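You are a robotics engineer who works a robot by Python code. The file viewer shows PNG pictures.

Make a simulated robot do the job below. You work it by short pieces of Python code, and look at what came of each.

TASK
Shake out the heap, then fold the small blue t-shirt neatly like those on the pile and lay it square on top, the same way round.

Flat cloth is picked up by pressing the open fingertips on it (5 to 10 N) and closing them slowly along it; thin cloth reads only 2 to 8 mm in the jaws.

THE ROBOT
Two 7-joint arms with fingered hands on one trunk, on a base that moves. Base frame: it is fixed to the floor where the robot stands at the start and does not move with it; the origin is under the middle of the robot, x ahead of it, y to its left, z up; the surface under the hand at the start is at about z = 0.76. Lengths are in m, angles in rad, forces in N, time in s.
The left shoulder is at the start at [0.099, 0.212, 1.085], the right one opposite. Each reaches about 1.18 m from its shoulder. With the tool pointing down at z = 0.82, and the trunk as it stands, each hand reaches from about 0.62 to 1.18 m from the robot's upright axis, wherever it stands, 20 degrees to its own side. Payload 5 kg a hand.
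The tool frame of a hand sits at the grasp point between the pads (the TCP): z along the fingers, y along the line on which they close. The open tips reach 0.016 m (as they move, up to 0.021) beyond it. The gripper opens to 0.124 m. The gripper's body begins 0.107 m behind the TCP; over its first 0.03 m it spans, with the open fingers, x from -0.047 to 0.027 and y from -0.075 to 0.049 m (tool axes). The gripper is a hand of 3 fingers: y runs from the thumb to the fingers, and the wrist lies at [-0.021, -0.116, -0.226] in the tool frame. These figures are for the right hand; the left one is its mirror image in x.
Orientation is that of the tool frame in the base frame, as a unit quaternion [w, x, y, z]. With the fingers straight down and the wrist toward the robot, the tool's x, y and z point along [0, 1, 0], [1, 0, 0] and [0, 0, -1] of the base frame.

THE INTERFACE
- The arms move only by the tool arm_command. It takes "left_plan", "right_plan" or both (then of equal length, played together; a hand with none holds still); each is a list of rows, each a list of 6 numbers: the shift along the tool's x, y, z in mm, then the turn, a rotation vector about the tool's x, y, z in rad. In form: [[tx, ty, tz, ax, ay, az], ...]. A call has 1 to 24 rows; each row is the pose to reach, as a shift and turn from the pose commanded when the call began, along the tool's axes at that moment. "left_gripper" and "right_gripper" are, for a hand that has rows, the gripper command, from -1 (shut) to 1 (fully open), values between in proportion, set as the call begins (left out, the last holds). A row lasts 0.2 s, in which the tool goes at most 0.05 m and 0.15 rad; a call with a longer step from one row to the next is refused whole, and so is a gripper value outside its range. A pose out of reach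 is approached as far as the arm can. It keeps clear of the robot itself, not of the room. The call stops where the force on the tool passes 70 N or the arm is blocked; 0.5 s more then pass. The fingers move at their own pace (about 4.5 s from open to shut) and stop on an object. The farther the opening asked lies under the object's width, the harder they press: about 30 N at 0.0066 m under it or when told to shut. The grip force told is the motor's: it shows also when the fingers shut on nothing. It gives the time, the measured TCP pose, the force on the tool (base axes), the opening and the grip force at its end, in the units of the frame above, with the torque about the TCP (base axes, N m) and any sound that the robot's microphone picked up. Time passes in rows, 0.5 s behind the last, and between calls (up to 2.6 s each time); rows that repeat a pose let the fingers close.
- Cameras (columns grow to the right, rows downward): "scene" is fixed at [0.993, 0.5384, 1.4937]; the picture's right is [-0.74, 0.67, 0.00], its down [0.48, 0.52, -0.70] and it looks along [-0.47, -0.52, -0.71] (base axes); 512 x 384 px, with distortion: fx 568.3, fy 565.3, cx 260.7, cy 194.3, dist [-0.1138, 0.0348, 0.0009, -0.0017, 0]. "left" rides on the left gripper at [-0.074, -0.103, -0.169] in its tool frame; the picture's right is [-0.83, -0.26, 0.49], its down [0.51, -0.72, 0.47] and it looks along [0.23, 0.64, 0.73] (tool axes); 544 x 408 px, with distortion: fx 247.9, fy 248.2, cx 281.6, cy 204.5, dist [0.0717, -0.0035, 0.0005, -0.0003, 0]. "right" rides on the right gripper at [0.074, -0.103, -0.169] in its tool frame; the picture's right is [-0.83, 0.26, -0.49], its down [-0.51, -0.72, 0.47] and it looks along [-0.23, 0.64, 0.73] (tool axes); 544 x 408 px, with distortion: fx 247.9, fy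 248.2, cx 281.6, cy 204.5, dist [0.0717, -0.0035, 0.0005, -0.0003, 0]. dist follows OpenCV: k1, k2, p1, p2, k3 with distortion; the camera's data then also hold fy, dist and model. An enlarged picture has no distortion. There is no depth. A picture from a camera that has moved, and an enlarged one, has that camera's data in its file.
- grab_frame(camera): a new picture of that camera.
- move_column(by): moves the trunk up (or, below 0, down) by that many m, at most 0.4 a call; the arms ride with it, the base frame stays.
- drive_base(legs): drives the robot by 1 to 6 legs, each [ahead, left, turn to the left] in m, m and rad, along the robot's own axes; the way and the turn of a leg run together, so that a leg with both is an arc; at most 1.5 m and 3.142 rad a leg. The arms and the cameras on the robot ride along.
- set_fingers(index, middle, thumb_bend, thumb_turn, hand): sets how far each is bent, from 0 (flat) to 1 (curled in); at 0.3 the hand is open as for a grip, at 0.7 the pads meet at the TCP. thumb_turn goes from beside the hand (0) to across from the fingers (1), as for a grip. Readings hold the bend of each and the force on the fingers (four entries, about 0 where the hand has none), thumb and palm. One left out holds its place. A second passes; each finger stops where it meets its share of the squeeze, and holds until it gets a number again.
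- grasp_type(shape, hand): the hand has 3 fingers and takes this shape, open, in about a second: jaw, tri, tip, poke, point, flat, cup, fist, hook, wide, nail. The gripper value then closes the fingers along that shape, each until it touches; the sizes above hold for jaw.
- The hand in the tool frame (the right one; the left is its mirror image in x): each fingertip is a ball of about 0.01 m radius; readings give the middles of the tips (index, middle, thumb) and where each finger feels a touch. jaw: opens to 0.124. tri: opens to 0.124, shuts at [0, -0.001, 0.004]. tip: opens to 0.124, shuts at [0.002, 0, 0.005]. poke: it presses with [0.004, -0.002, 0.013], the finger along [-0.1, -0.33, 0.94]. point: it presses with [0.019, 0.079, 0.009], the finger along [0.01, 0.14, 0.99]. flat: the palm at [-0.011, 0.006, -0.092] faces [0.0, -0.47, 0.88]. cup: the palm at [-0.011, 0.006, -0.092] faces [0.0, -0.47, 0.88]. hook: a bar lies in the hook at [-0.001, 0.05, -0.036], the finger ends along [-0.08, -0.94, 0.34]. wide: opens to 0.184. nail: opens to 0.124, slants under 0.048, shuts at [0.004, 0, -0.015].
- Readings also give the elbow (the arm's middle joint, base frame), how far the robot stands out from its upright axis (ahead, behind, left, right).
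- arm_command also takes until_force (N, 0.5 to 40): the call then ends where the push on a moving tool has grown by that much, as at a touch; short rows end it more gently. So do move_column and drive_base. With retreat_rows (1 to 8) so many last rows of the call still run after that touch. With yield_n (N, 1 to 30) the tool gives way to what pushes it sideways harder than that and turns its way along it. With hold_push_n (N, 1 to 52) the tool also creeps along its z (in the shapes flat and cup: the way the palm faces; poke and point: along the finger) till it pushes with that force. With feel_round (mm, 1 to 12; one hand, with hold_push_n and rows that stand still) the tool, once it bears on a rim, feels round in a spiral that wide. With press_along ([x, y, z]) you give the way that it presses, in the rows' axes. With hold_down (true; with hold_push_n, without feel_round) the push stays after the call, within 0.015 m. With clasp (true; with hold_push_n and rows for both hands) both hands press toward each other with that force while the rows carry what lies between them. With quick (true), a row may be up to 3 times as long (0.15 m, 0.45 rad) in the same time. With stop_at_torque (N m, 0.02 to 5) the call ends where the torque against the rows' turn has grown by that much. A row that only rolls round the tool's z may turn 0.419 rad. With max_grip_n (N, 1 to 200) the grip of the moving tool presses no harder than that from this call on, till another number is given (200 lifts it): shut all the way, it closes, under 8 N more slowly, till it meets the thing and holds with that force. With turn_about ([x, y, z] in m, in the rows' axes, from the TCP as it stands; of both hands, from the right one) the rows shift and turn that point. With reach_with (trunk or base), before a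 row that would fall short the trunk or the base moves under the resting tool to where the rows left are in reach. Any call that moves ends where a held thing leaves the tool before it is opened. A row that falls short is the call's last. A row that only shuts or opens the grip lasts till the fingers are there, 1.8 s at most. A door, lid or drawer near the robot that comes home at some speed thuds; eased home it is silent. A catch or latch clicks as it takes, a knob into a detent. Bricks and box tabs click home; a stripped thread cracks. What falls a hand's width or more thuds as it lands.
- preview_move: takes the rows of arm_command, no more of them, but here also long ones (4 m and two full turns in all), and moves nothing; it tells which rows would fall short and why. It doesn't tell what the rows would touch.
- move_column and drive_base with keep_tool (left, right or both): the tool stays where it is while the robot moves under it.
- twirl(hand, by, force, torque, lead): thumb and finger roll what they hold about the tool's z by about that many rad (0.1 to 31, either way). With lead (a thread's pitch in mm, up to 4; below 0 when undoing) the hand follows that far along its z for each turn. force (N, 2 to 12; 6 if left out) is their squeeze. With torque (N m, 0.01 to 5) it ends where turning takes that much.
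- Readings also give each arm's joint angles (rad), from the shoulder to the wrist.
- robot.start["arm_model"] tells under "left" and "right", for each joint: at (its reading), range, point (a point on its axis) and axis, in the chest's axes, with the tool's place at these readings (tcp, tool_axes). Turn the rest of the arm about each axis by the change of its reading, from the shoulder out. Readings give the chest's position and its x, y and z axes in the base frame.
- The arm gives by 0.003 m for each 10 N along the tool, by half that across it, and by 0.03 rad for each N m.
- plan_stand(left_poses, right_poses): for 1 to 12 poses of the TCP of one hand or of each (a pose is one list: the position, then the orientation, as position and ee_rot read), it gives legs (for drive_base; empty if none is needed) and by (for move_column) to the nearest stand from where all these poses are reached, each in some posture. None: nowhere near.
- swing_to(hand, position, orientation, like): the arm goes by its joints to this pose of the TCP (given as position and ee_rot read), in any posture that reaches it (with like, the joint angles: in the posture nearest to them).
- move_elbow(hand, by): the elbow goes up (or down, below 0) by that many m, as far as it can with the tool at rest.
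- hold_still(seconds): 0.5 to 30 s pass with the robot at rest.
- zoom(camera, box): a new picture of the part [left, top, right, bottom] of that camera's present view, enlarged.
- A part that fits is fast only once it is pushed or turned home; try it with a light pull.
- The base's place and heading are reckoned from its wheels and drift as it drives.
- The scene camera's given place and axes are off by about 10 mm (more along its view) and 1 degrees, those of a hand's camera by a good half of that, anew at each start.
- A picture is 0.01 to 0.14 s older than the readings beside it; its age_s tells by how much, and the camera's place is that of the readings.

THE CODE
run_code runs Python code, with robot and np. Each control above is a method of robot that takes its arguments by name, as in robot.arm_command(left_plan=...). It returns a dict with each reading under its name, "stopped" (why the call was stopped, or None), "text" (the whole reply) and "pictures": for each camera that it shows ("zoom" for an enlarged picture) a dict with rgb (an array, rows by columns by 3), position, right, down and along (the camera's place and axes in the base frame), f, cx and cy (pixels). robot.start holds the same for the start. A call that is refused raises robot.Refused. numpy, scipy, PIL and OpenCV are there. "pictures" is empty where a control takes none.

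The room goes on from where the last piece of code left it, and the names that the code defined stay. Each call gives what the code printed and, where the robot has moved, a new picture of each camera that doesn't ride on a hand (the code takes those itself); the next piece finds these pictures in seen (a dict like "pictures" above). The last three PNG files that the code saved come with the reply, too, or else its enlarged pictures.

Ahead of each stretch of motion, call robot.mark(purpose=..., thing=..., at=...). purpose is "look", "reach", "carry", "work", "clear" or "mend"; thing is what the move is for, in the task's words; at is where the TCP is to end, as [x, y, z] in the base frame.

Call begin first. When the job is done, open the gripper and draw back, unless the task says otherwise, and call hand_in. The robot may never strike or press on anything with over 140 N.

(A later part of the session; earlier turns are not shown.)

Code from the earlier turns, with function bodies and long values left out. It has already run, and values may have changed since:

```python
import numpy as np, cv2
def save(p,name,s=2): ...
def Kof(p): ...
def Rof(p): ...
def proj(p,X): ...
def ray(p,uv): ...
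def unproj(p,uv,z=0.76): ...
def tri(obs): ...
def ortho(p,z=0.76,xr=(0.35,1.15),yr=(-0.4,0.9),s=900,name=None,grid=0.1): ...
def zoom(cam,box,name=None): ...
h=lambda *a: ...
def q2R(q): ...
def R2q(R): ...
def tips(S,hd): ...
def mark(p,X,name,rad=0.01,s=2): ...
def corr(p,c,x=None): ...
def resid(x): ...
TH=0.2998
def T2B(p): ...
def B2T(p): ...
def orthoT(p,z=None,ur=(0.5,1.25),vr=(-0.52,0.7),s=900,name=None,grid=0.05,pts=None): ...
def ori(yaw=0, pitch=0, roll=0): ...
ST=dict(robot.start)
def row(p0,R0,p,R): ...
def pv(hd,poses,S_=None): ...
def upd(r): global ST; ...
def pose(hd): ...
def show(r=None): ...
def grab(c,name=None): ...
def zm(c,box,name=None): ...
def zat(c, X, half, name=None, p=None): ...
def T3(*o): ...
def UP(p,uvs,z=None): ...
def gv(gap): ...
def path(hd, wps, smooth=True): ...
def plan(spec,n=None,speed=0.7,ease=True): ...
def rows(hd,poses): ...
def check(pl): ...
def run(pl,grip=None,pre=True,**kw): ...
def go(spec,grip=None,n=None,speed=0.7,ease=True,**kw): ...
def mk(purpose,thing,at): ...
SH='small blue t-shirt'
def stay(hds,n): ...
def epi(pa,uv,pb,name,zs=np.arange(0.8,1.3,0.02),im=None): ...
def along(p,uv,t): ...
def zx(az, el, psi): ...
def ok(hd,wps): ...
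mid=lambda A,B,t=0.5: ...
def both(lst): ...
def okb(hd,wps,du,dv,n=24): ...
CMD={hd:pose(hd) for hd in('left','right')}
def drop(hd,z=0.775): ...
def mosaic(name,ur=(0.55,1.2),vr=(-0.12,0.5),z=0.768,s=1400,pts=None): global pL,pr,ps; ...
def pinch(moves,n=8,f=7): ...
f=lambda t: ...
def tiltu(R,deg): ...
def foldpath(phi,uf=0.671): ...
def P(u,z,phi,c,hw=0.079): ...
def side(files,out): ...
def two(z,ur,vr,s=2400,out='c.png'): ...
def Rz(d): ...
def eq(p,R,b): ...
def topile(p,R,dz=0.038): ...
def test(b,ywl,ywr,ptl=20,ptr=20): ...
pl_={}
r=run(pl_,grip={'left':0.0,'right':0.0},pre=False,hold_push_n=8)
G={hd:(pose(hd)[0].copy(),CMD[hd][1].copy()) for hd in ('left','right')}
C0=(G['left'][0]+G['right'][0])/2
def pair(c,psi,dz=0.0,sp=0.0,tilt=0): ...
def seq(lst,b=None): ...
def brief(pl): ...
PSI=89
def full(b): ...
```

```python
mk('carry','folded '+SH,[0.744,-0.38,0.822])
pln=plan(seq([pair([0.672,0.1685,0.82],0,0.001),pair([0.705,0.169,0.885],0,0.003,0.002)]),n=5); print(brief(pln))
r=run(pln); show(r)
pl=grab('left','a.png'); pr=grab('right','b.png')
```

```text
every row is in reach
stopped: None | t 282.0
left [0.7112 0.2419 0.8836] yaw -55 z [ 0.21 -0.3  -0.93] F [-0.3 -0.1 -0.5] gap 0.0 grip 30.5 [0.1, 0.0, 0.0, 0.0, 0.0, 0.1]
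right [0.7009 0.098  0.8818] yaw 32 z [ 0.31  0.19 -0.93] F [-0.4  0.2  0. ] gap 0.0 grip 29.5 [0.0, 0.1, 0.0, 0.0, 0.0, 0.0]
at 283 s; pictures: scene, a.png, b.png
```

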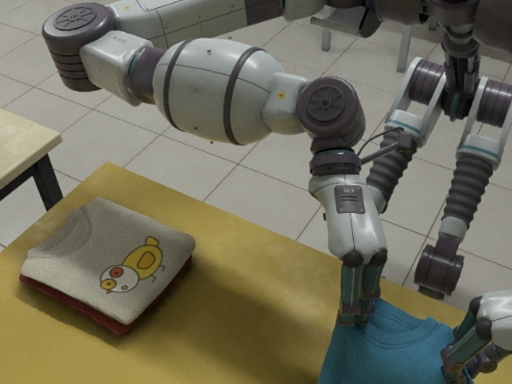

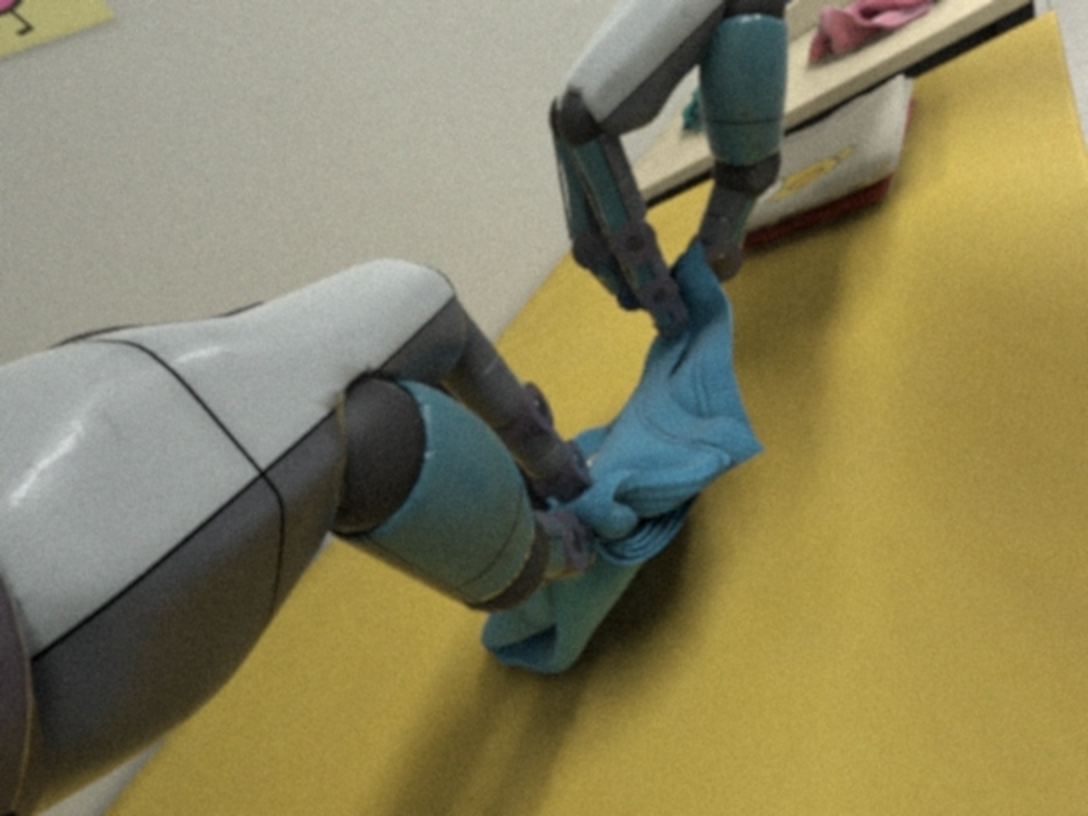

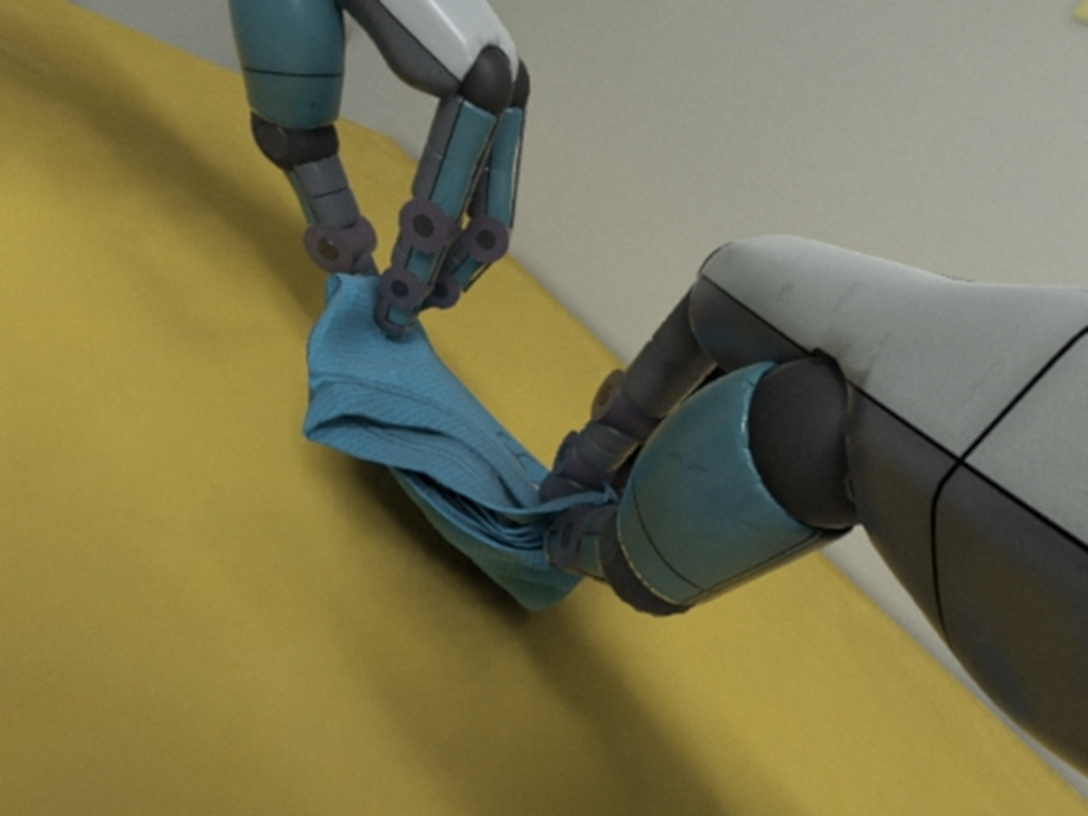

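```python
BST=(0.03,-0.62,8)
lift=seq([pair([0.76,0.169,0.97],0,0.005,0.003),pair([0.80,0.175,1.04],4,0.007,0.003)])
hov=seq([pair([0.742,-0.20,1.06],PSI,0.007,0.003)],BST)
ch=(hov['left'][0][0]+hov['right'][0][0])/2; print(ch)
m=seq([pair([0.815,0.25,1.06],38,0.007,0.003)])
pln=plan({hd:lift[hd]+m[hd]+hov[hd] for hd in lift},n=22); print(brief(pln))
r=run(pln); show(r)
pl=grab('left','a.png'); pr=grab('right','b.png')
```

```text
[0.8328 0.3508 1.06  ]
every row is in reach
stopped: None | t 287.6
left [0.7618 0.3695 1.0542] yaw 26 z [ 0.33  0.15 -0.93] F [ 0.2  0.4 -0.1] gap 0.0 grip 29.8 [0.0, 0.0, 0.0, 0.1, 0.0, 0.0]
right [0.9066 0.3323 1.059 ] yaw 112 z [-0.15  0.34 -0.93] F [-0.1 -0.3 -0.5] gap 0.0 grip 30.1 [0.1, 0.1, 0.1, 0.0, 0.0, 0.0]
at 288 s; pictures: scene, a.png, b.png
```

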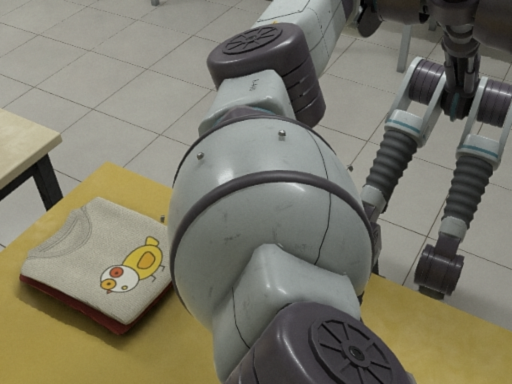

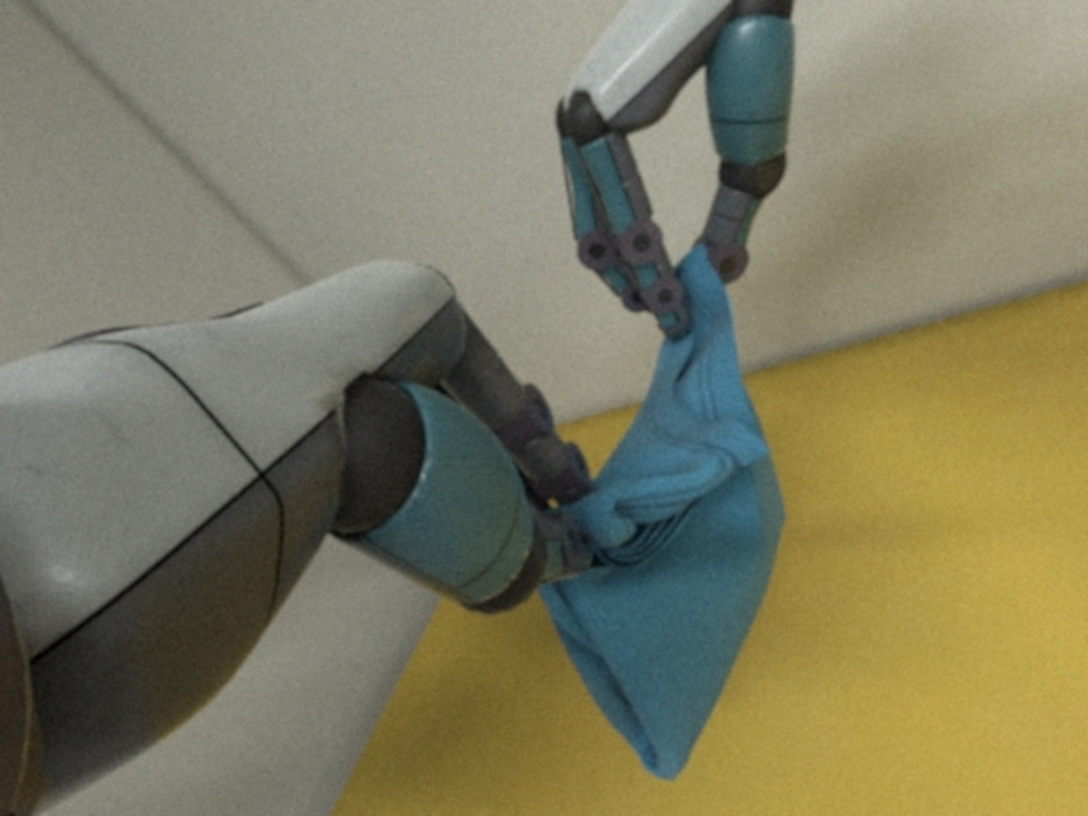

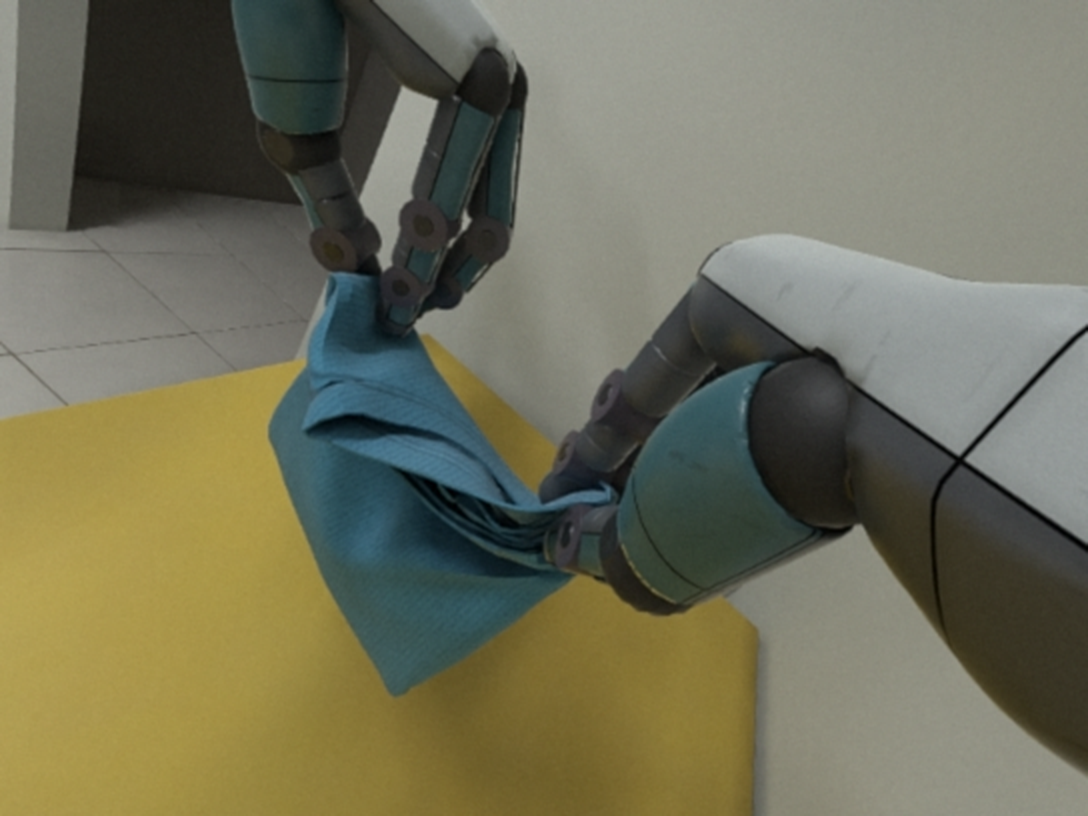

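```python
print(T3((pl,(668,778)),(pr,(270,430))), T3((pl,(785,520)),(pr,(397,695))))
print(B2T(np.array(ST['left_elbow'])),B2T(np.array(ST['right_elbow'])),ST['stands out'])
ps=grab('scene'); 
print(UP(ps,[(122,268),(0,218),(0,375)],0.80),UP(ps,[(122,268)],0.76))
```

```text
(array([0.7185, 0.3892, 0.9038]), array([0.0014, 0.0014])) (array([0.8987, 0.3475, 0.8644]), array([0.0006, 0.0006]))
[0.3359 0.6771 1.225 ] [ 0.6337 -0.0691  1.132 ] [0.99, 0.3, 0.73, 0.29]
[[ 0.5547 -0.5945  0.8   ]
 [ 0.5559 -0.78    0.8   ]
 [ 0.7259 -0.5805  0.8   ]] [[ 0.5226 -0.6413  0.76  ]]
at 289 s; pictures: none, as the robot has not moved
```

```python
ps_pile=ps
bx=ST['robot x, y, heading']; B0=B2T(np.array([bx[0],bx[1],0.0])); H0=np.degrees(bx[2]-TH)
dth=np.radians(BST[2]-H0); d=Rz(-H0)@(np.array([BST[0],BST[1],0])-B0)
# arc: displacement in the start frame = V(dth) @ leg
V=np.array([[np.sin(dth),-(1-np.cos(dth))],[1-np.cos(dth),np.sin(dth)]])/dth
leg=np.linalg.solve(V,d[:2]); print(d,leg,dth)
mk('carry','folded '+SH,[0.742,-0.20,1.06])
r=robot.drive_base(legs=[[float(leg[0]),float(leg[1]),float(dth)]]); upd(r); show(r)
CMD={hd:pose(hd) for hd in('left','right')}
bx=ST['robot x, y, heading']; print(B2T(np.array([bx[0],bx[1],0.0])),np.degrees(bx[2]-TH))
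pl=grab('left','a.png'); pr=grab('right','b.png'); ps=grab('scene','c.png')
```

```text
[-0.0327 -0.6594  0.    ] [-0.0809 -0.6559] 0.1464263401595464
stopped: None | t 295.6
left [ 0.6697 -0.1899  1.054 ] yaw 34 z [ 0.3   0.2  -0.93] F [ 0.8  0.5 -0.4] gap 0.0 grip 30.2 [0.0, 0.1, 0.0, 0.0, 0.0, 0.0]
right [ 0.8185 -0.2042  1.0586] yaw 121 z [-0.2   0.31 -0.93] F [-0.7  0.  -0.2] gap 0.0 grip 29.9 [0.1, 0.0, 0.0, 0.1, 0.0, 0.0]
[ 0.0387 -0.6203  0.    ] 8.090164067247224
at 297 s; pictures: scene, a.png, b.png, c.png
```

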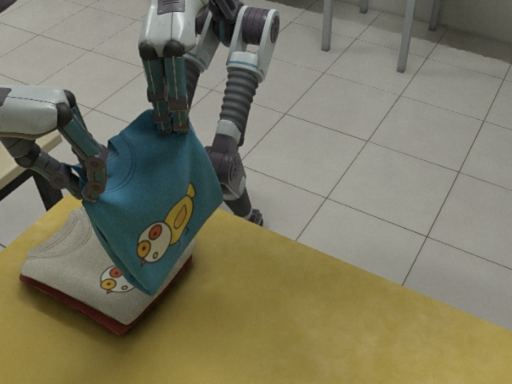

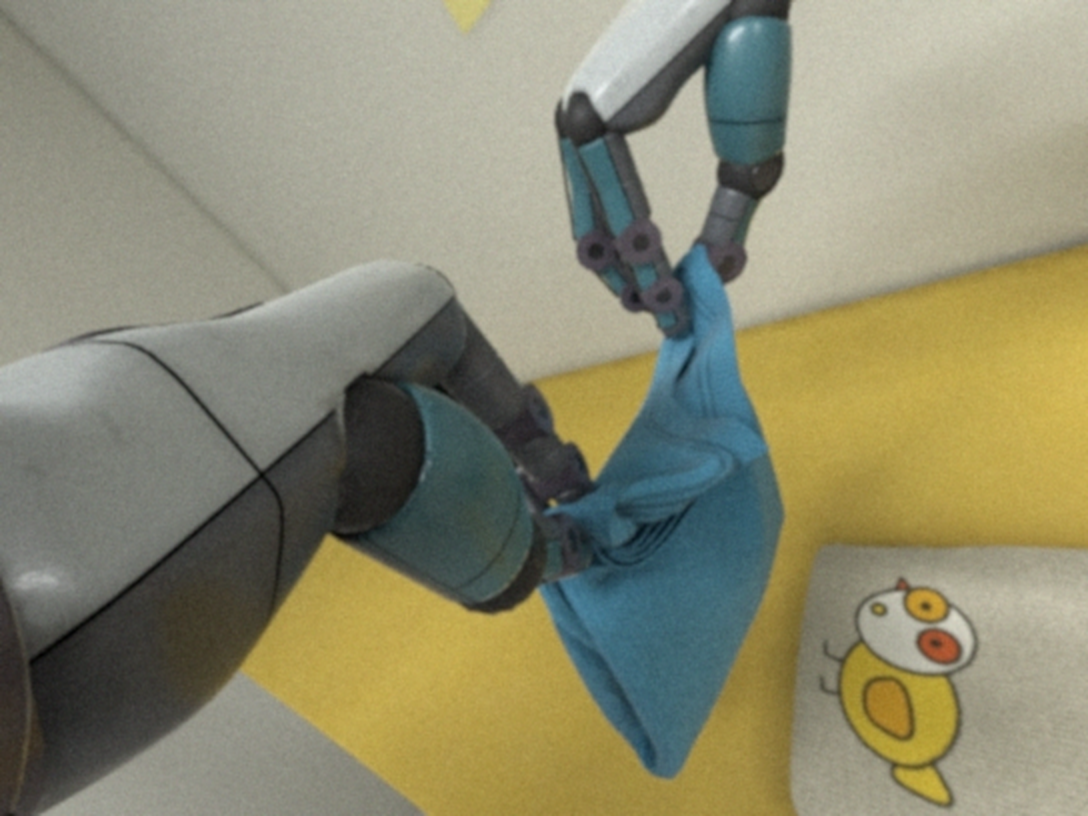

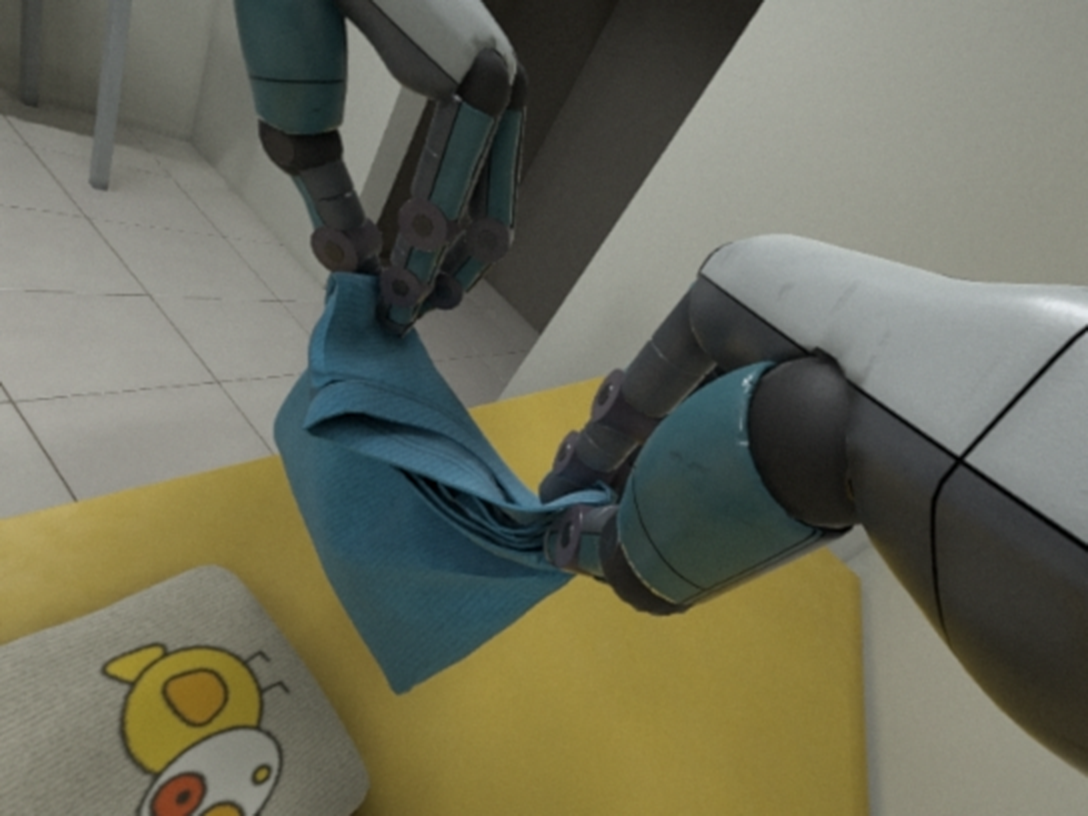

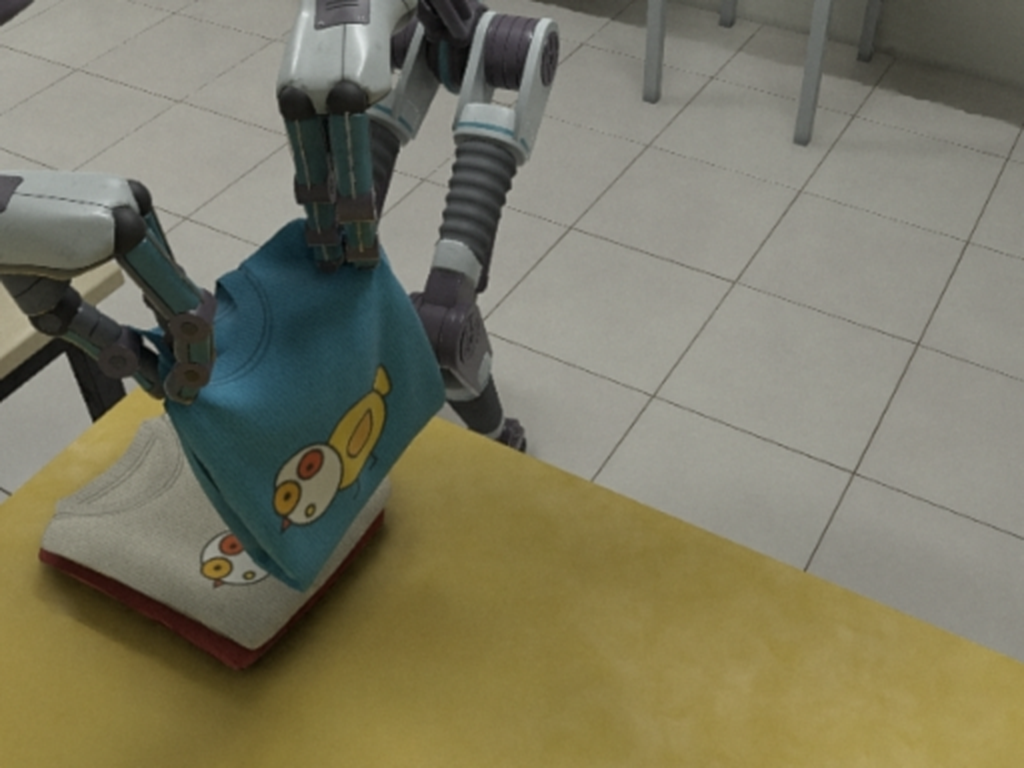

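```python
for nm,a,b,c in (('red eye',(937,646),(183,797),(232,544)),('cheek',(879,609),(261,775),(249,575)),('wing',(888,707),(194,697),(294,518)),('tail',(951,806),(104,671),(298,474)),('foot',(824,643),(288,692),(309,565))):
    X,e=T3((pl,a),(pr,b)); print(nm,X,e,'scene@0.796',UP(ps,[c],0.796)[0],'L',UP(pl,[a],0.796)[0],'R',UP(pr,[b],0.796)[0])
print('corners scene',UP(ps,[(388,478),(252,648),(45,540),(195,395)],0.79))
print(T3((pl,(668,778)),(pr,(274,432))), T3((pl,(785,520)),(pr,(398,694))))
def three(z,ur,vr,s=1600,out='c.png',pics=None):
    fs=[]
    for i,p in enumerate(pics or (pl,pr,ps)):
        orthoT(p,z,ur,vr,s,'/tmp/o%d.jpg'%i,grid=0.02); fs.append('/tmp/o%d.jpg'%i)
    side(fs,out)
three(0.794,(0.60,0.90),(-0.46,-0.14))
```

```text
red eye [ 0.769  -0.2648  0.7901] [0.0009 0.0009] scene@0.796 [ 0.7641 -0.2665  0.796 ] L [ 0.7664 -0.2649  0.796 ] R [ 0.77   -0.2674  0.796 ]
cheek [ 0.7864 -0.2347  0.7935] [0.0013 0.0013] scene@0.796 [ 0.7805 -0.2354  0.796 ] L [ 0.7854 -0.2341  0.796 ] R [ 0.7866 -0.2369  0.796 ]
wing [ 0.7247 -0.2408  0.79  ] [0.002 0.002] scene@0.796 [ 0.719  -0.2407  0.796 ] L [ 0.723  -0.2402  0.796 ] R [ 0.7264 -0.245   0.796 ]
tail [ 0.6844 -0.2679  0.7906] [0.0014 0.0014] scene@0.796 [ 0.6806 -0.2672  0.796 ] L [ 0.6832 -0.2675  0.796 ] R [ 0.6865 -0.2708  0.796 ]
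foot [ 0.7553 -0.2025  0.7927] [0.0013 0.0013] scene@0.796 [ 0.7498 -0.2015  0.796 ] L [ 0.7542 -0.2023  0.796 ] R [ 0.7559 -0.2054  0.796 ]
corners scene [[ 0.6432 -0.2038  0.79  ]
 [ 0.8276 -0.1946  0.79  ]
 [ 0.8353 -0.405   0.79  ]
 [ 0.6489 -0.4117  0.79  ]]
(array([ 0.6244, -0.1759,  0.9006]), array([0.0014, 0.0014])) (array([ 0.8091, -0.1909,  0.863 ]), array([0.0009, 0.0009]))
at 297 s; pictures: c.png
```

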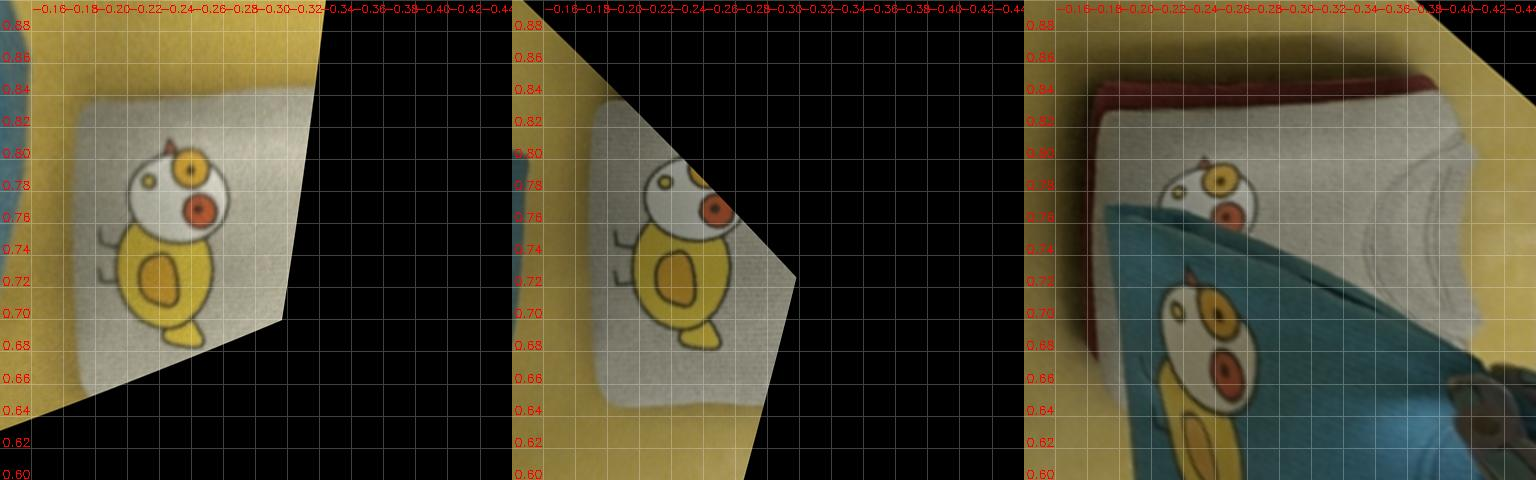

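```python
AX=np.radians(91.8); ah=np.array([np.cos(AX),np.sin(AX),0]); bh=np.array([-np.sin(AX),np.cos(AX),0]); ZZ=np.array([0,0,1.0])
SP=np.array([0.7425,-0.187,0.8195])
def lay(x,h,th,hw=0.0715,du=0.0,psi=84.8):
    c=SP-ah*x+ZZ*h+[du,0,0]; t=np.radians(th); o={}
    for hd,s in (('left',1),('right',-1)):
        o[hd]=(c+s*0.0146*(ah*np.cos(t)-ZZ*np.sin(t))+s*hw*bh+ZZ*s*0.0035, Rz(psi)@G[hd][1])
    return o
st1=[lay(0.006,0.195,90,psi=88),lay(0.012,0.163,88,psi=87),lay(0.065,0.140,68,psi=86),lay(0.120,0.103,46)]
st2=[lay(0.168,0.052,22),lay(0.185,0.02,8),lay(0.189,0.0,0)]
for o in st1+st2: print(np.round(o['left'][0],3),np.round(o['right'][0],3))
print(brief(plan(seq(st1+st2),n=18)))
```

```text
[ 0.671 -0.195  1.003] [ 0.814 -0.191  1.026]
[ 0.671 -0.201  0.971] [ 0.814 -0.197  0.994]
[ 0.673 -0.249  0.949] [ 0.816 -0.255  0.97 ]
[ 0.674 -0.299  0.915] [ 0.818 -0.315  0.93 ]
[ 0.676 -0.344  0.87 ] [ 0.82  -0.366  0.873]
[ 0.676 -0.36   0.841] [ 0.82  -0.384  0.838]
[ 0.677 -0.364  0.823] [ 0.82  -0.388  0.816]
every row is in reach
at 298 s; pictures: scene
```

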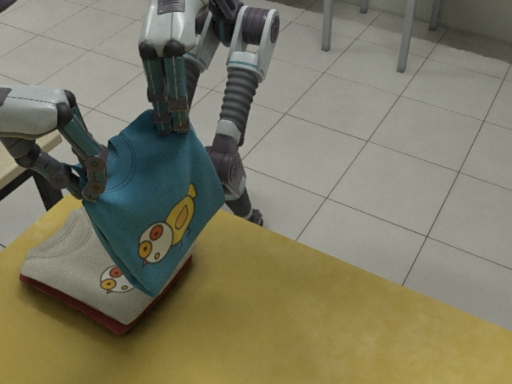

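```python
r=run(plan(seq(st1[:1]),n=4)); show(r)
pl=grab('left','a.png'); pr=grab('right','b.png'); ps=grab('scene'); zs=zm('scene',[0,140,260,350],'c.png')
```

```text
stopped: None | t 299.0
left [ 0.6705 -0.1966  1.0032] yaw 33 z [ 0.3   0.19 -0.93] F [ 0.5  0.6 -0.1] gap 0.0 grip 29.4 [0.0, 0.0, 0.0, 0.0, 0.1, 0.0]
right [ 0.8142 -0.1916  1.0253] yaw 120 z [-0.18  0.32 -0.93] F [-0.  -0.4 -0.4] gap 0.0 grip 30.2 [0.1, 0.0, 0.0, 0.1, 0.0, 0.0]
at 300 s; pictures: scene, a.png, b.png, c.png
```

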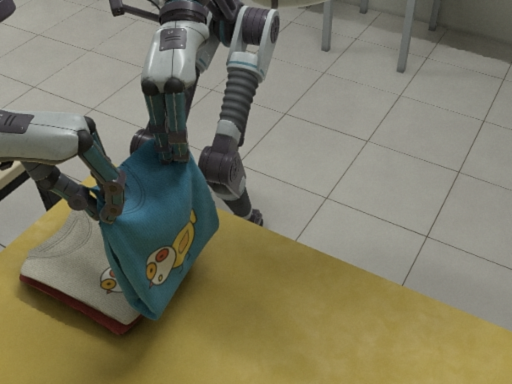

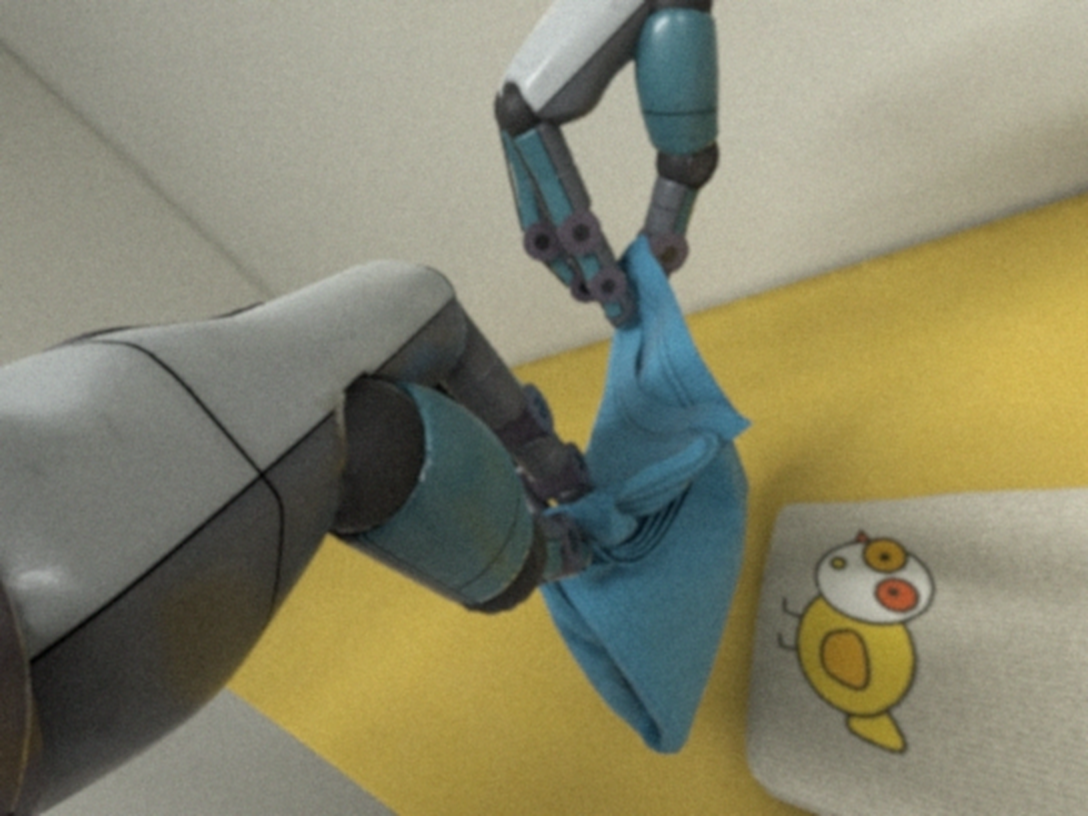

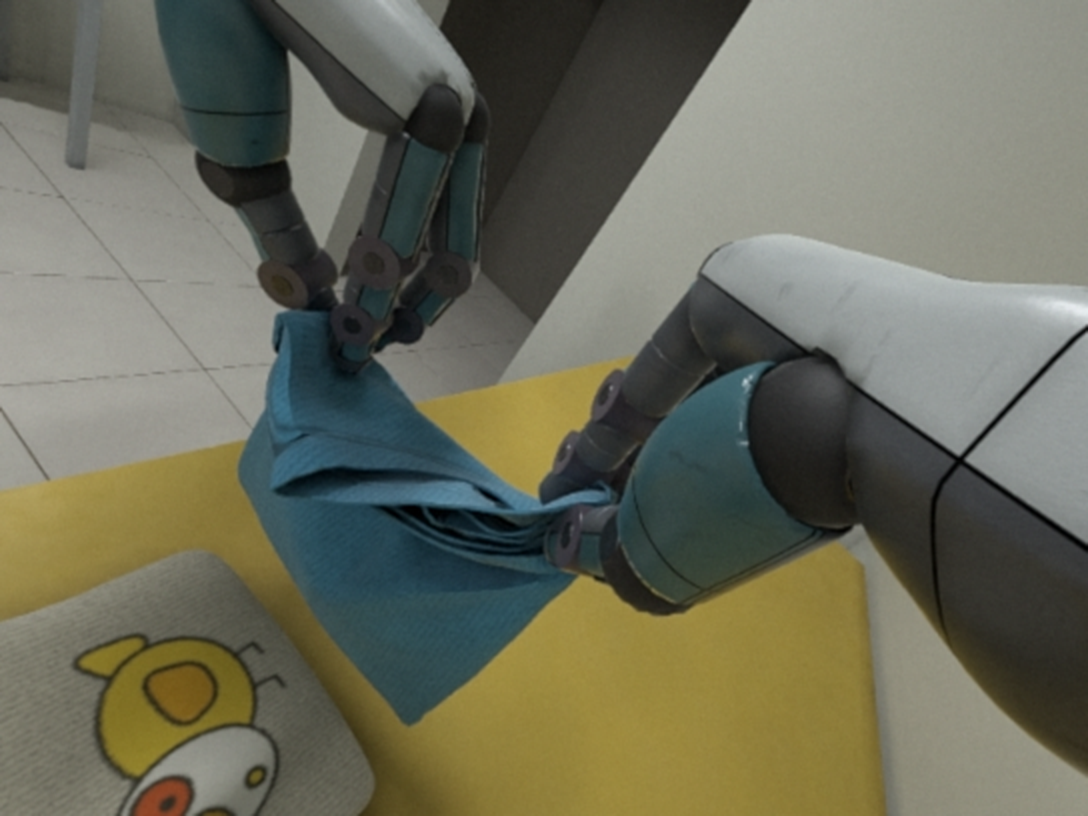

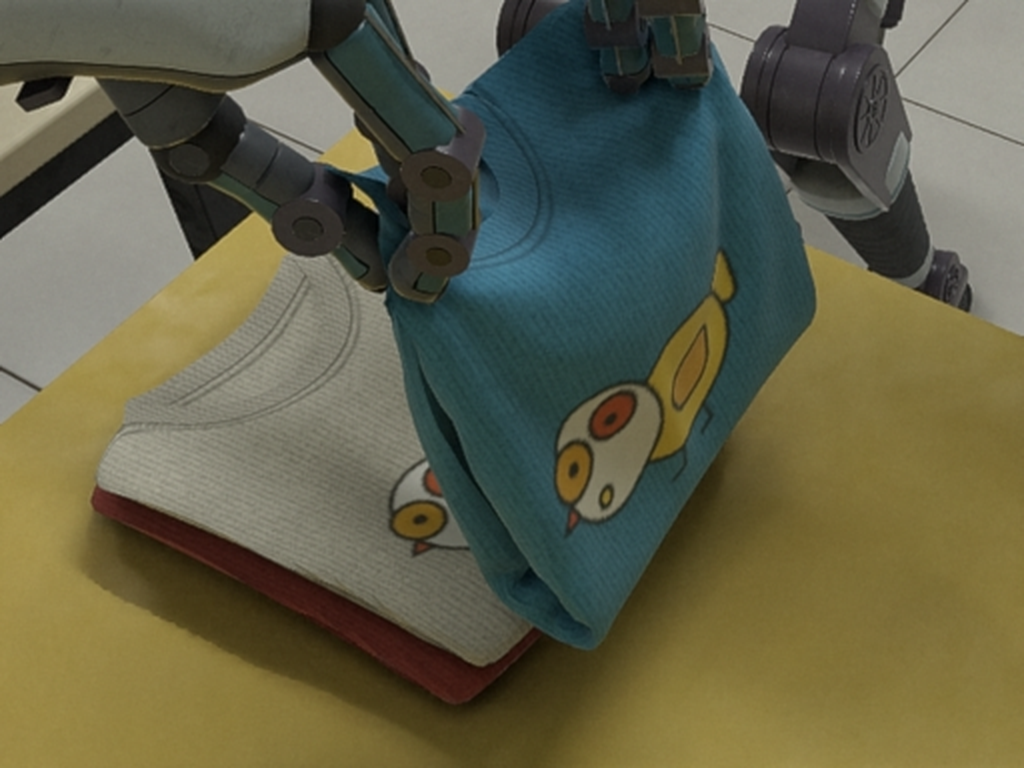

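```python
print(T3((pl,(672,752)),(pr,(239,470))), T3((pl,(748,490)),(pr,(408,724))), T3((zs,(510,610)),(pr,(408,724))))
print('front near',T3((zs,(815,315)),(pl,(655,748))))
print(B2T(np.array(ST['right_elbow'])))
```

```text
(array([ 0.6354, -0.1837,  0.8531]), array([0.0024, 0.0024])) (array([ 0.8228, -0.1801,  0.8292]), array([0.0007, 0.0007])) (array([ 0.8205, -0.1791,  0.8278]), array([0.0024, 0.0024]))
front near (array([ 0.6363, -0.1581,  0.8352]), array([0.0027, 0.0027]))
[ 0.612  -0.6477  1.1169]
at 300 s; pictures: none, as the robot has not moved
```

```python
st1b=[lay(0.020,0.165,88,du=0.012,psi=87),lay(0.068,0.140,68,du=0.010,psi=86),lay(0.122,0.103,46,du=0.006)]
r=run(plan(seq(st1b),n=8)); show(r)
pl=grab('left','a.png'); pr=grab('right','b.png'); ps=grab('scene'); zs=zm('scene',[0,140,260,350],'c.png')
print(B2T(np.array(ST['right_elbow'])))
```

```text
stopped: None | t 302.4
left [ 0.6805 -0.3022  0.9158] yaw 30 z [ 0.31  0.17 -0.93] F [ 0.2  0.3 -0.2] gap 0.0 grip 29.6 [0.0, 0.0, 0.0, 0.0, 0.0, 0.1]
right [ 0.8236 -0.3172  0.9294] yaw 117 z [-0.17  0.33 -0.93] F [-0.3 -0.1 -0.2] gap 0.0 grip 30.1 [0.0, 0.0, 0.1, 0.0, 0.0, 0.0]
[ 0.6434 -0.8143  1.0459]
at 303 s; pictures: scene, a.png, b.png, c.png
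```

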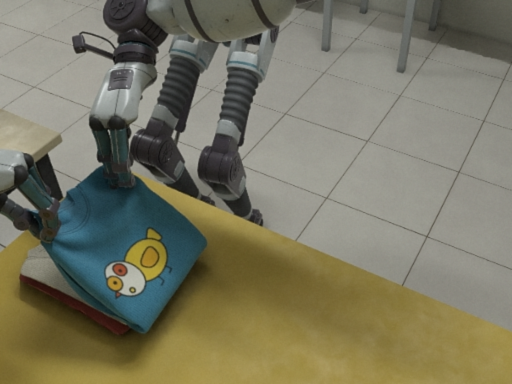

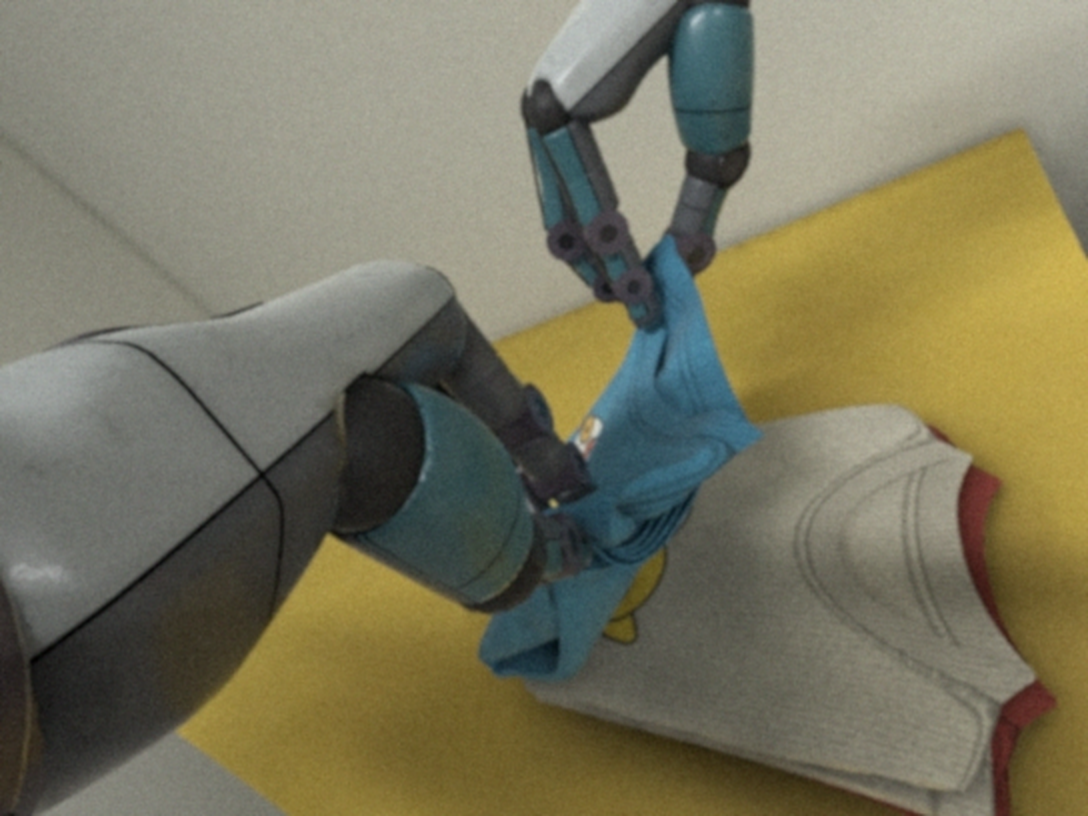

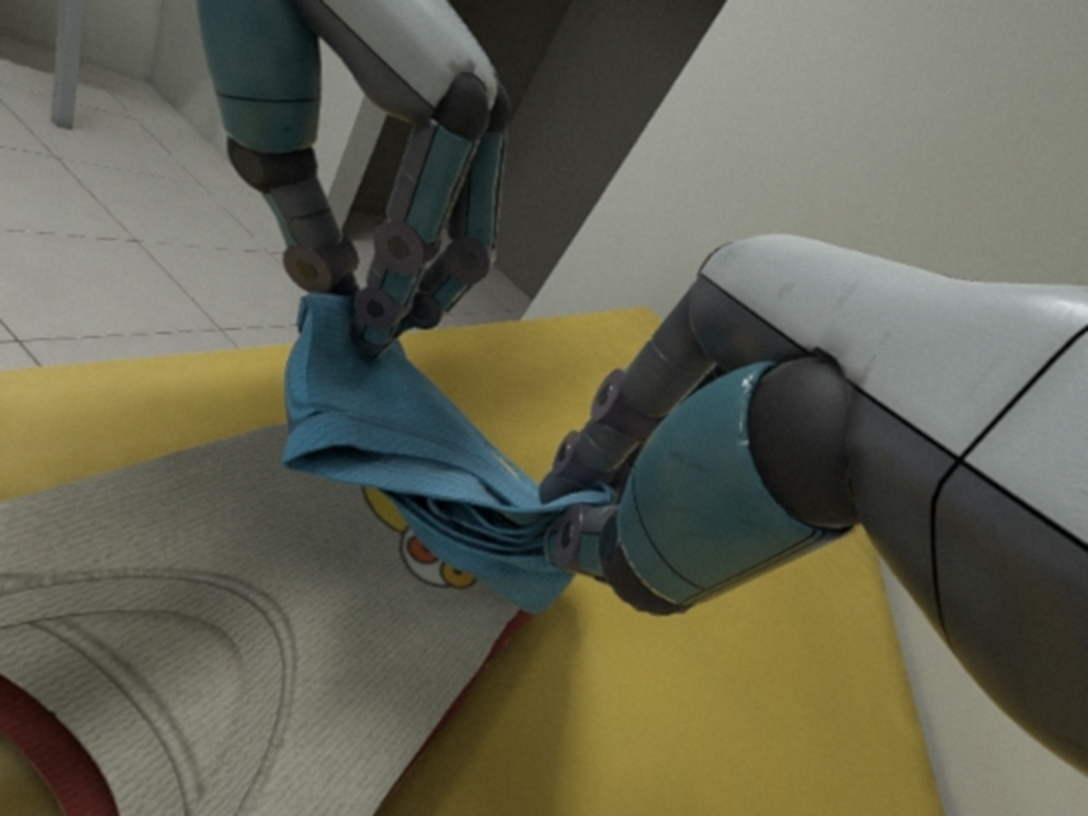

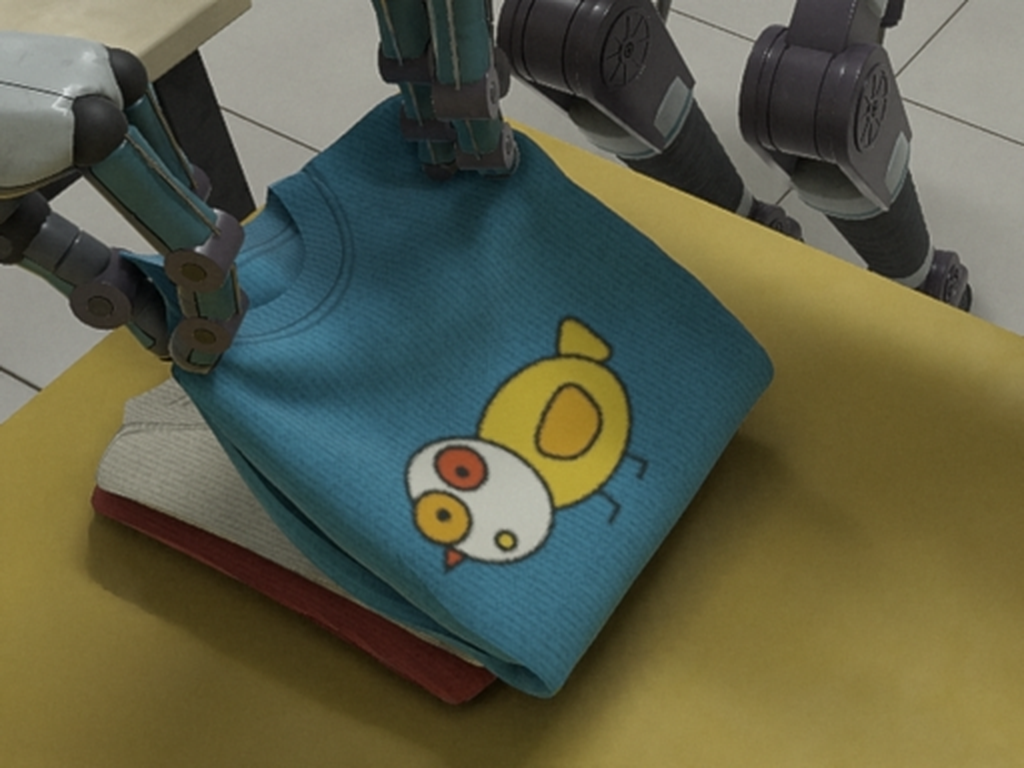

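```python
print(UP(zs,[(548,695)],0.80),UP(zs,[(772,372)],0.82), T3((zs,(772,372)),(pl,(482,655))))
r=robot.move_elbow(hand='right',by=0.08); upd(r); show(r)
print(B2T(np.array(ST['right_elbow'])), CMD['right'][0])
st2=[lay(0.168,0.055,22,du=0.002),lay(0.186,0.022,8),lay(0.192,0.002,0)]
print(brief(plan(seq(st2),n=7)))
```

```text
[[ 0.8294 -0.1562  0.8   ]] [[ 0.6604 -0.1631  0.82  ]] (array([ 0.6564, -0.1685,  0.8113]), array([0.0017, 0.0017]))
stopped: None | t 303.9
left [ 0.6806 -0.3024  0.9158] yaw 30 z [ 0.31  0.17 -0.93] F [0.2 0.3 0. ] gap 0.0 grip 30.0 [0.0, 0.1, 0.0, 0.1, 0.0, 0.1]
right [ 0.8235 -0.3176  0.9298] yaw 117 z [-0.17  0.33 -0.93] F [-0.3 -0.1 -0.2] gap 0.0 grip 29.5 [0.0, 0.0, 0.0, 0.0, 0.0, 0.1]
[ 0.6426 -0.8163  1.1271] [ 0.8241 -0.3168  0.9295]
every row is in reach
at 304 s; pictures: scene
```

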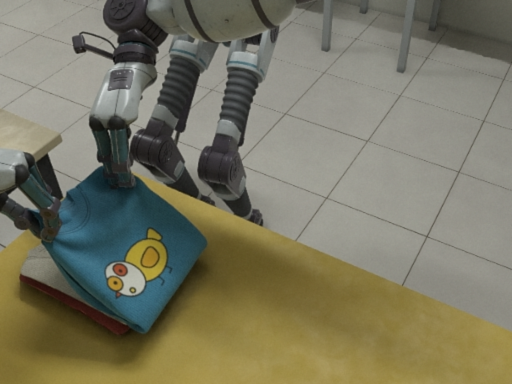

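```python
st2=[lay(0.158,0.095,36,du=0.003),lay(0.180,0.052,18,du=0.001),lay(0.189,0.022,7),lay(0.192,0.003,0)]
r=run(plan(seq(st2),n=9)); show(r)
pl=grab('left','a.png'); pr=grab('right','b.png'); ps=grab('scene'); zs=zm('scene',[0,150,250,350],'c.png')
print(B2T(np.array(ST['right_elbow'])))
```

```text
stopped: None | t 306.4
left [ 0.6757 -0.3675  0.8277] yaw 30 z [ 0.31  0.18 -0.93] F [-1.   0.8  4. ] gap 0.0 grip 29.9 [0.0, 0.1, 0.0, 0.1, 0.0, 0.0]
right [ 0.8197 -0.3914  0.8239] yaw 117 z [-0.17  0.34 -0.93] F [0.1 0.5 8.2] gap 0.0 grip 30.5 [0.1, 0.1, 0.1, 0.0, 0.0, 0.1]
[ 0.6356 -0.8862  1.019 ]
at 308 s; pictures: scene, a.png, b.png, c.png
```

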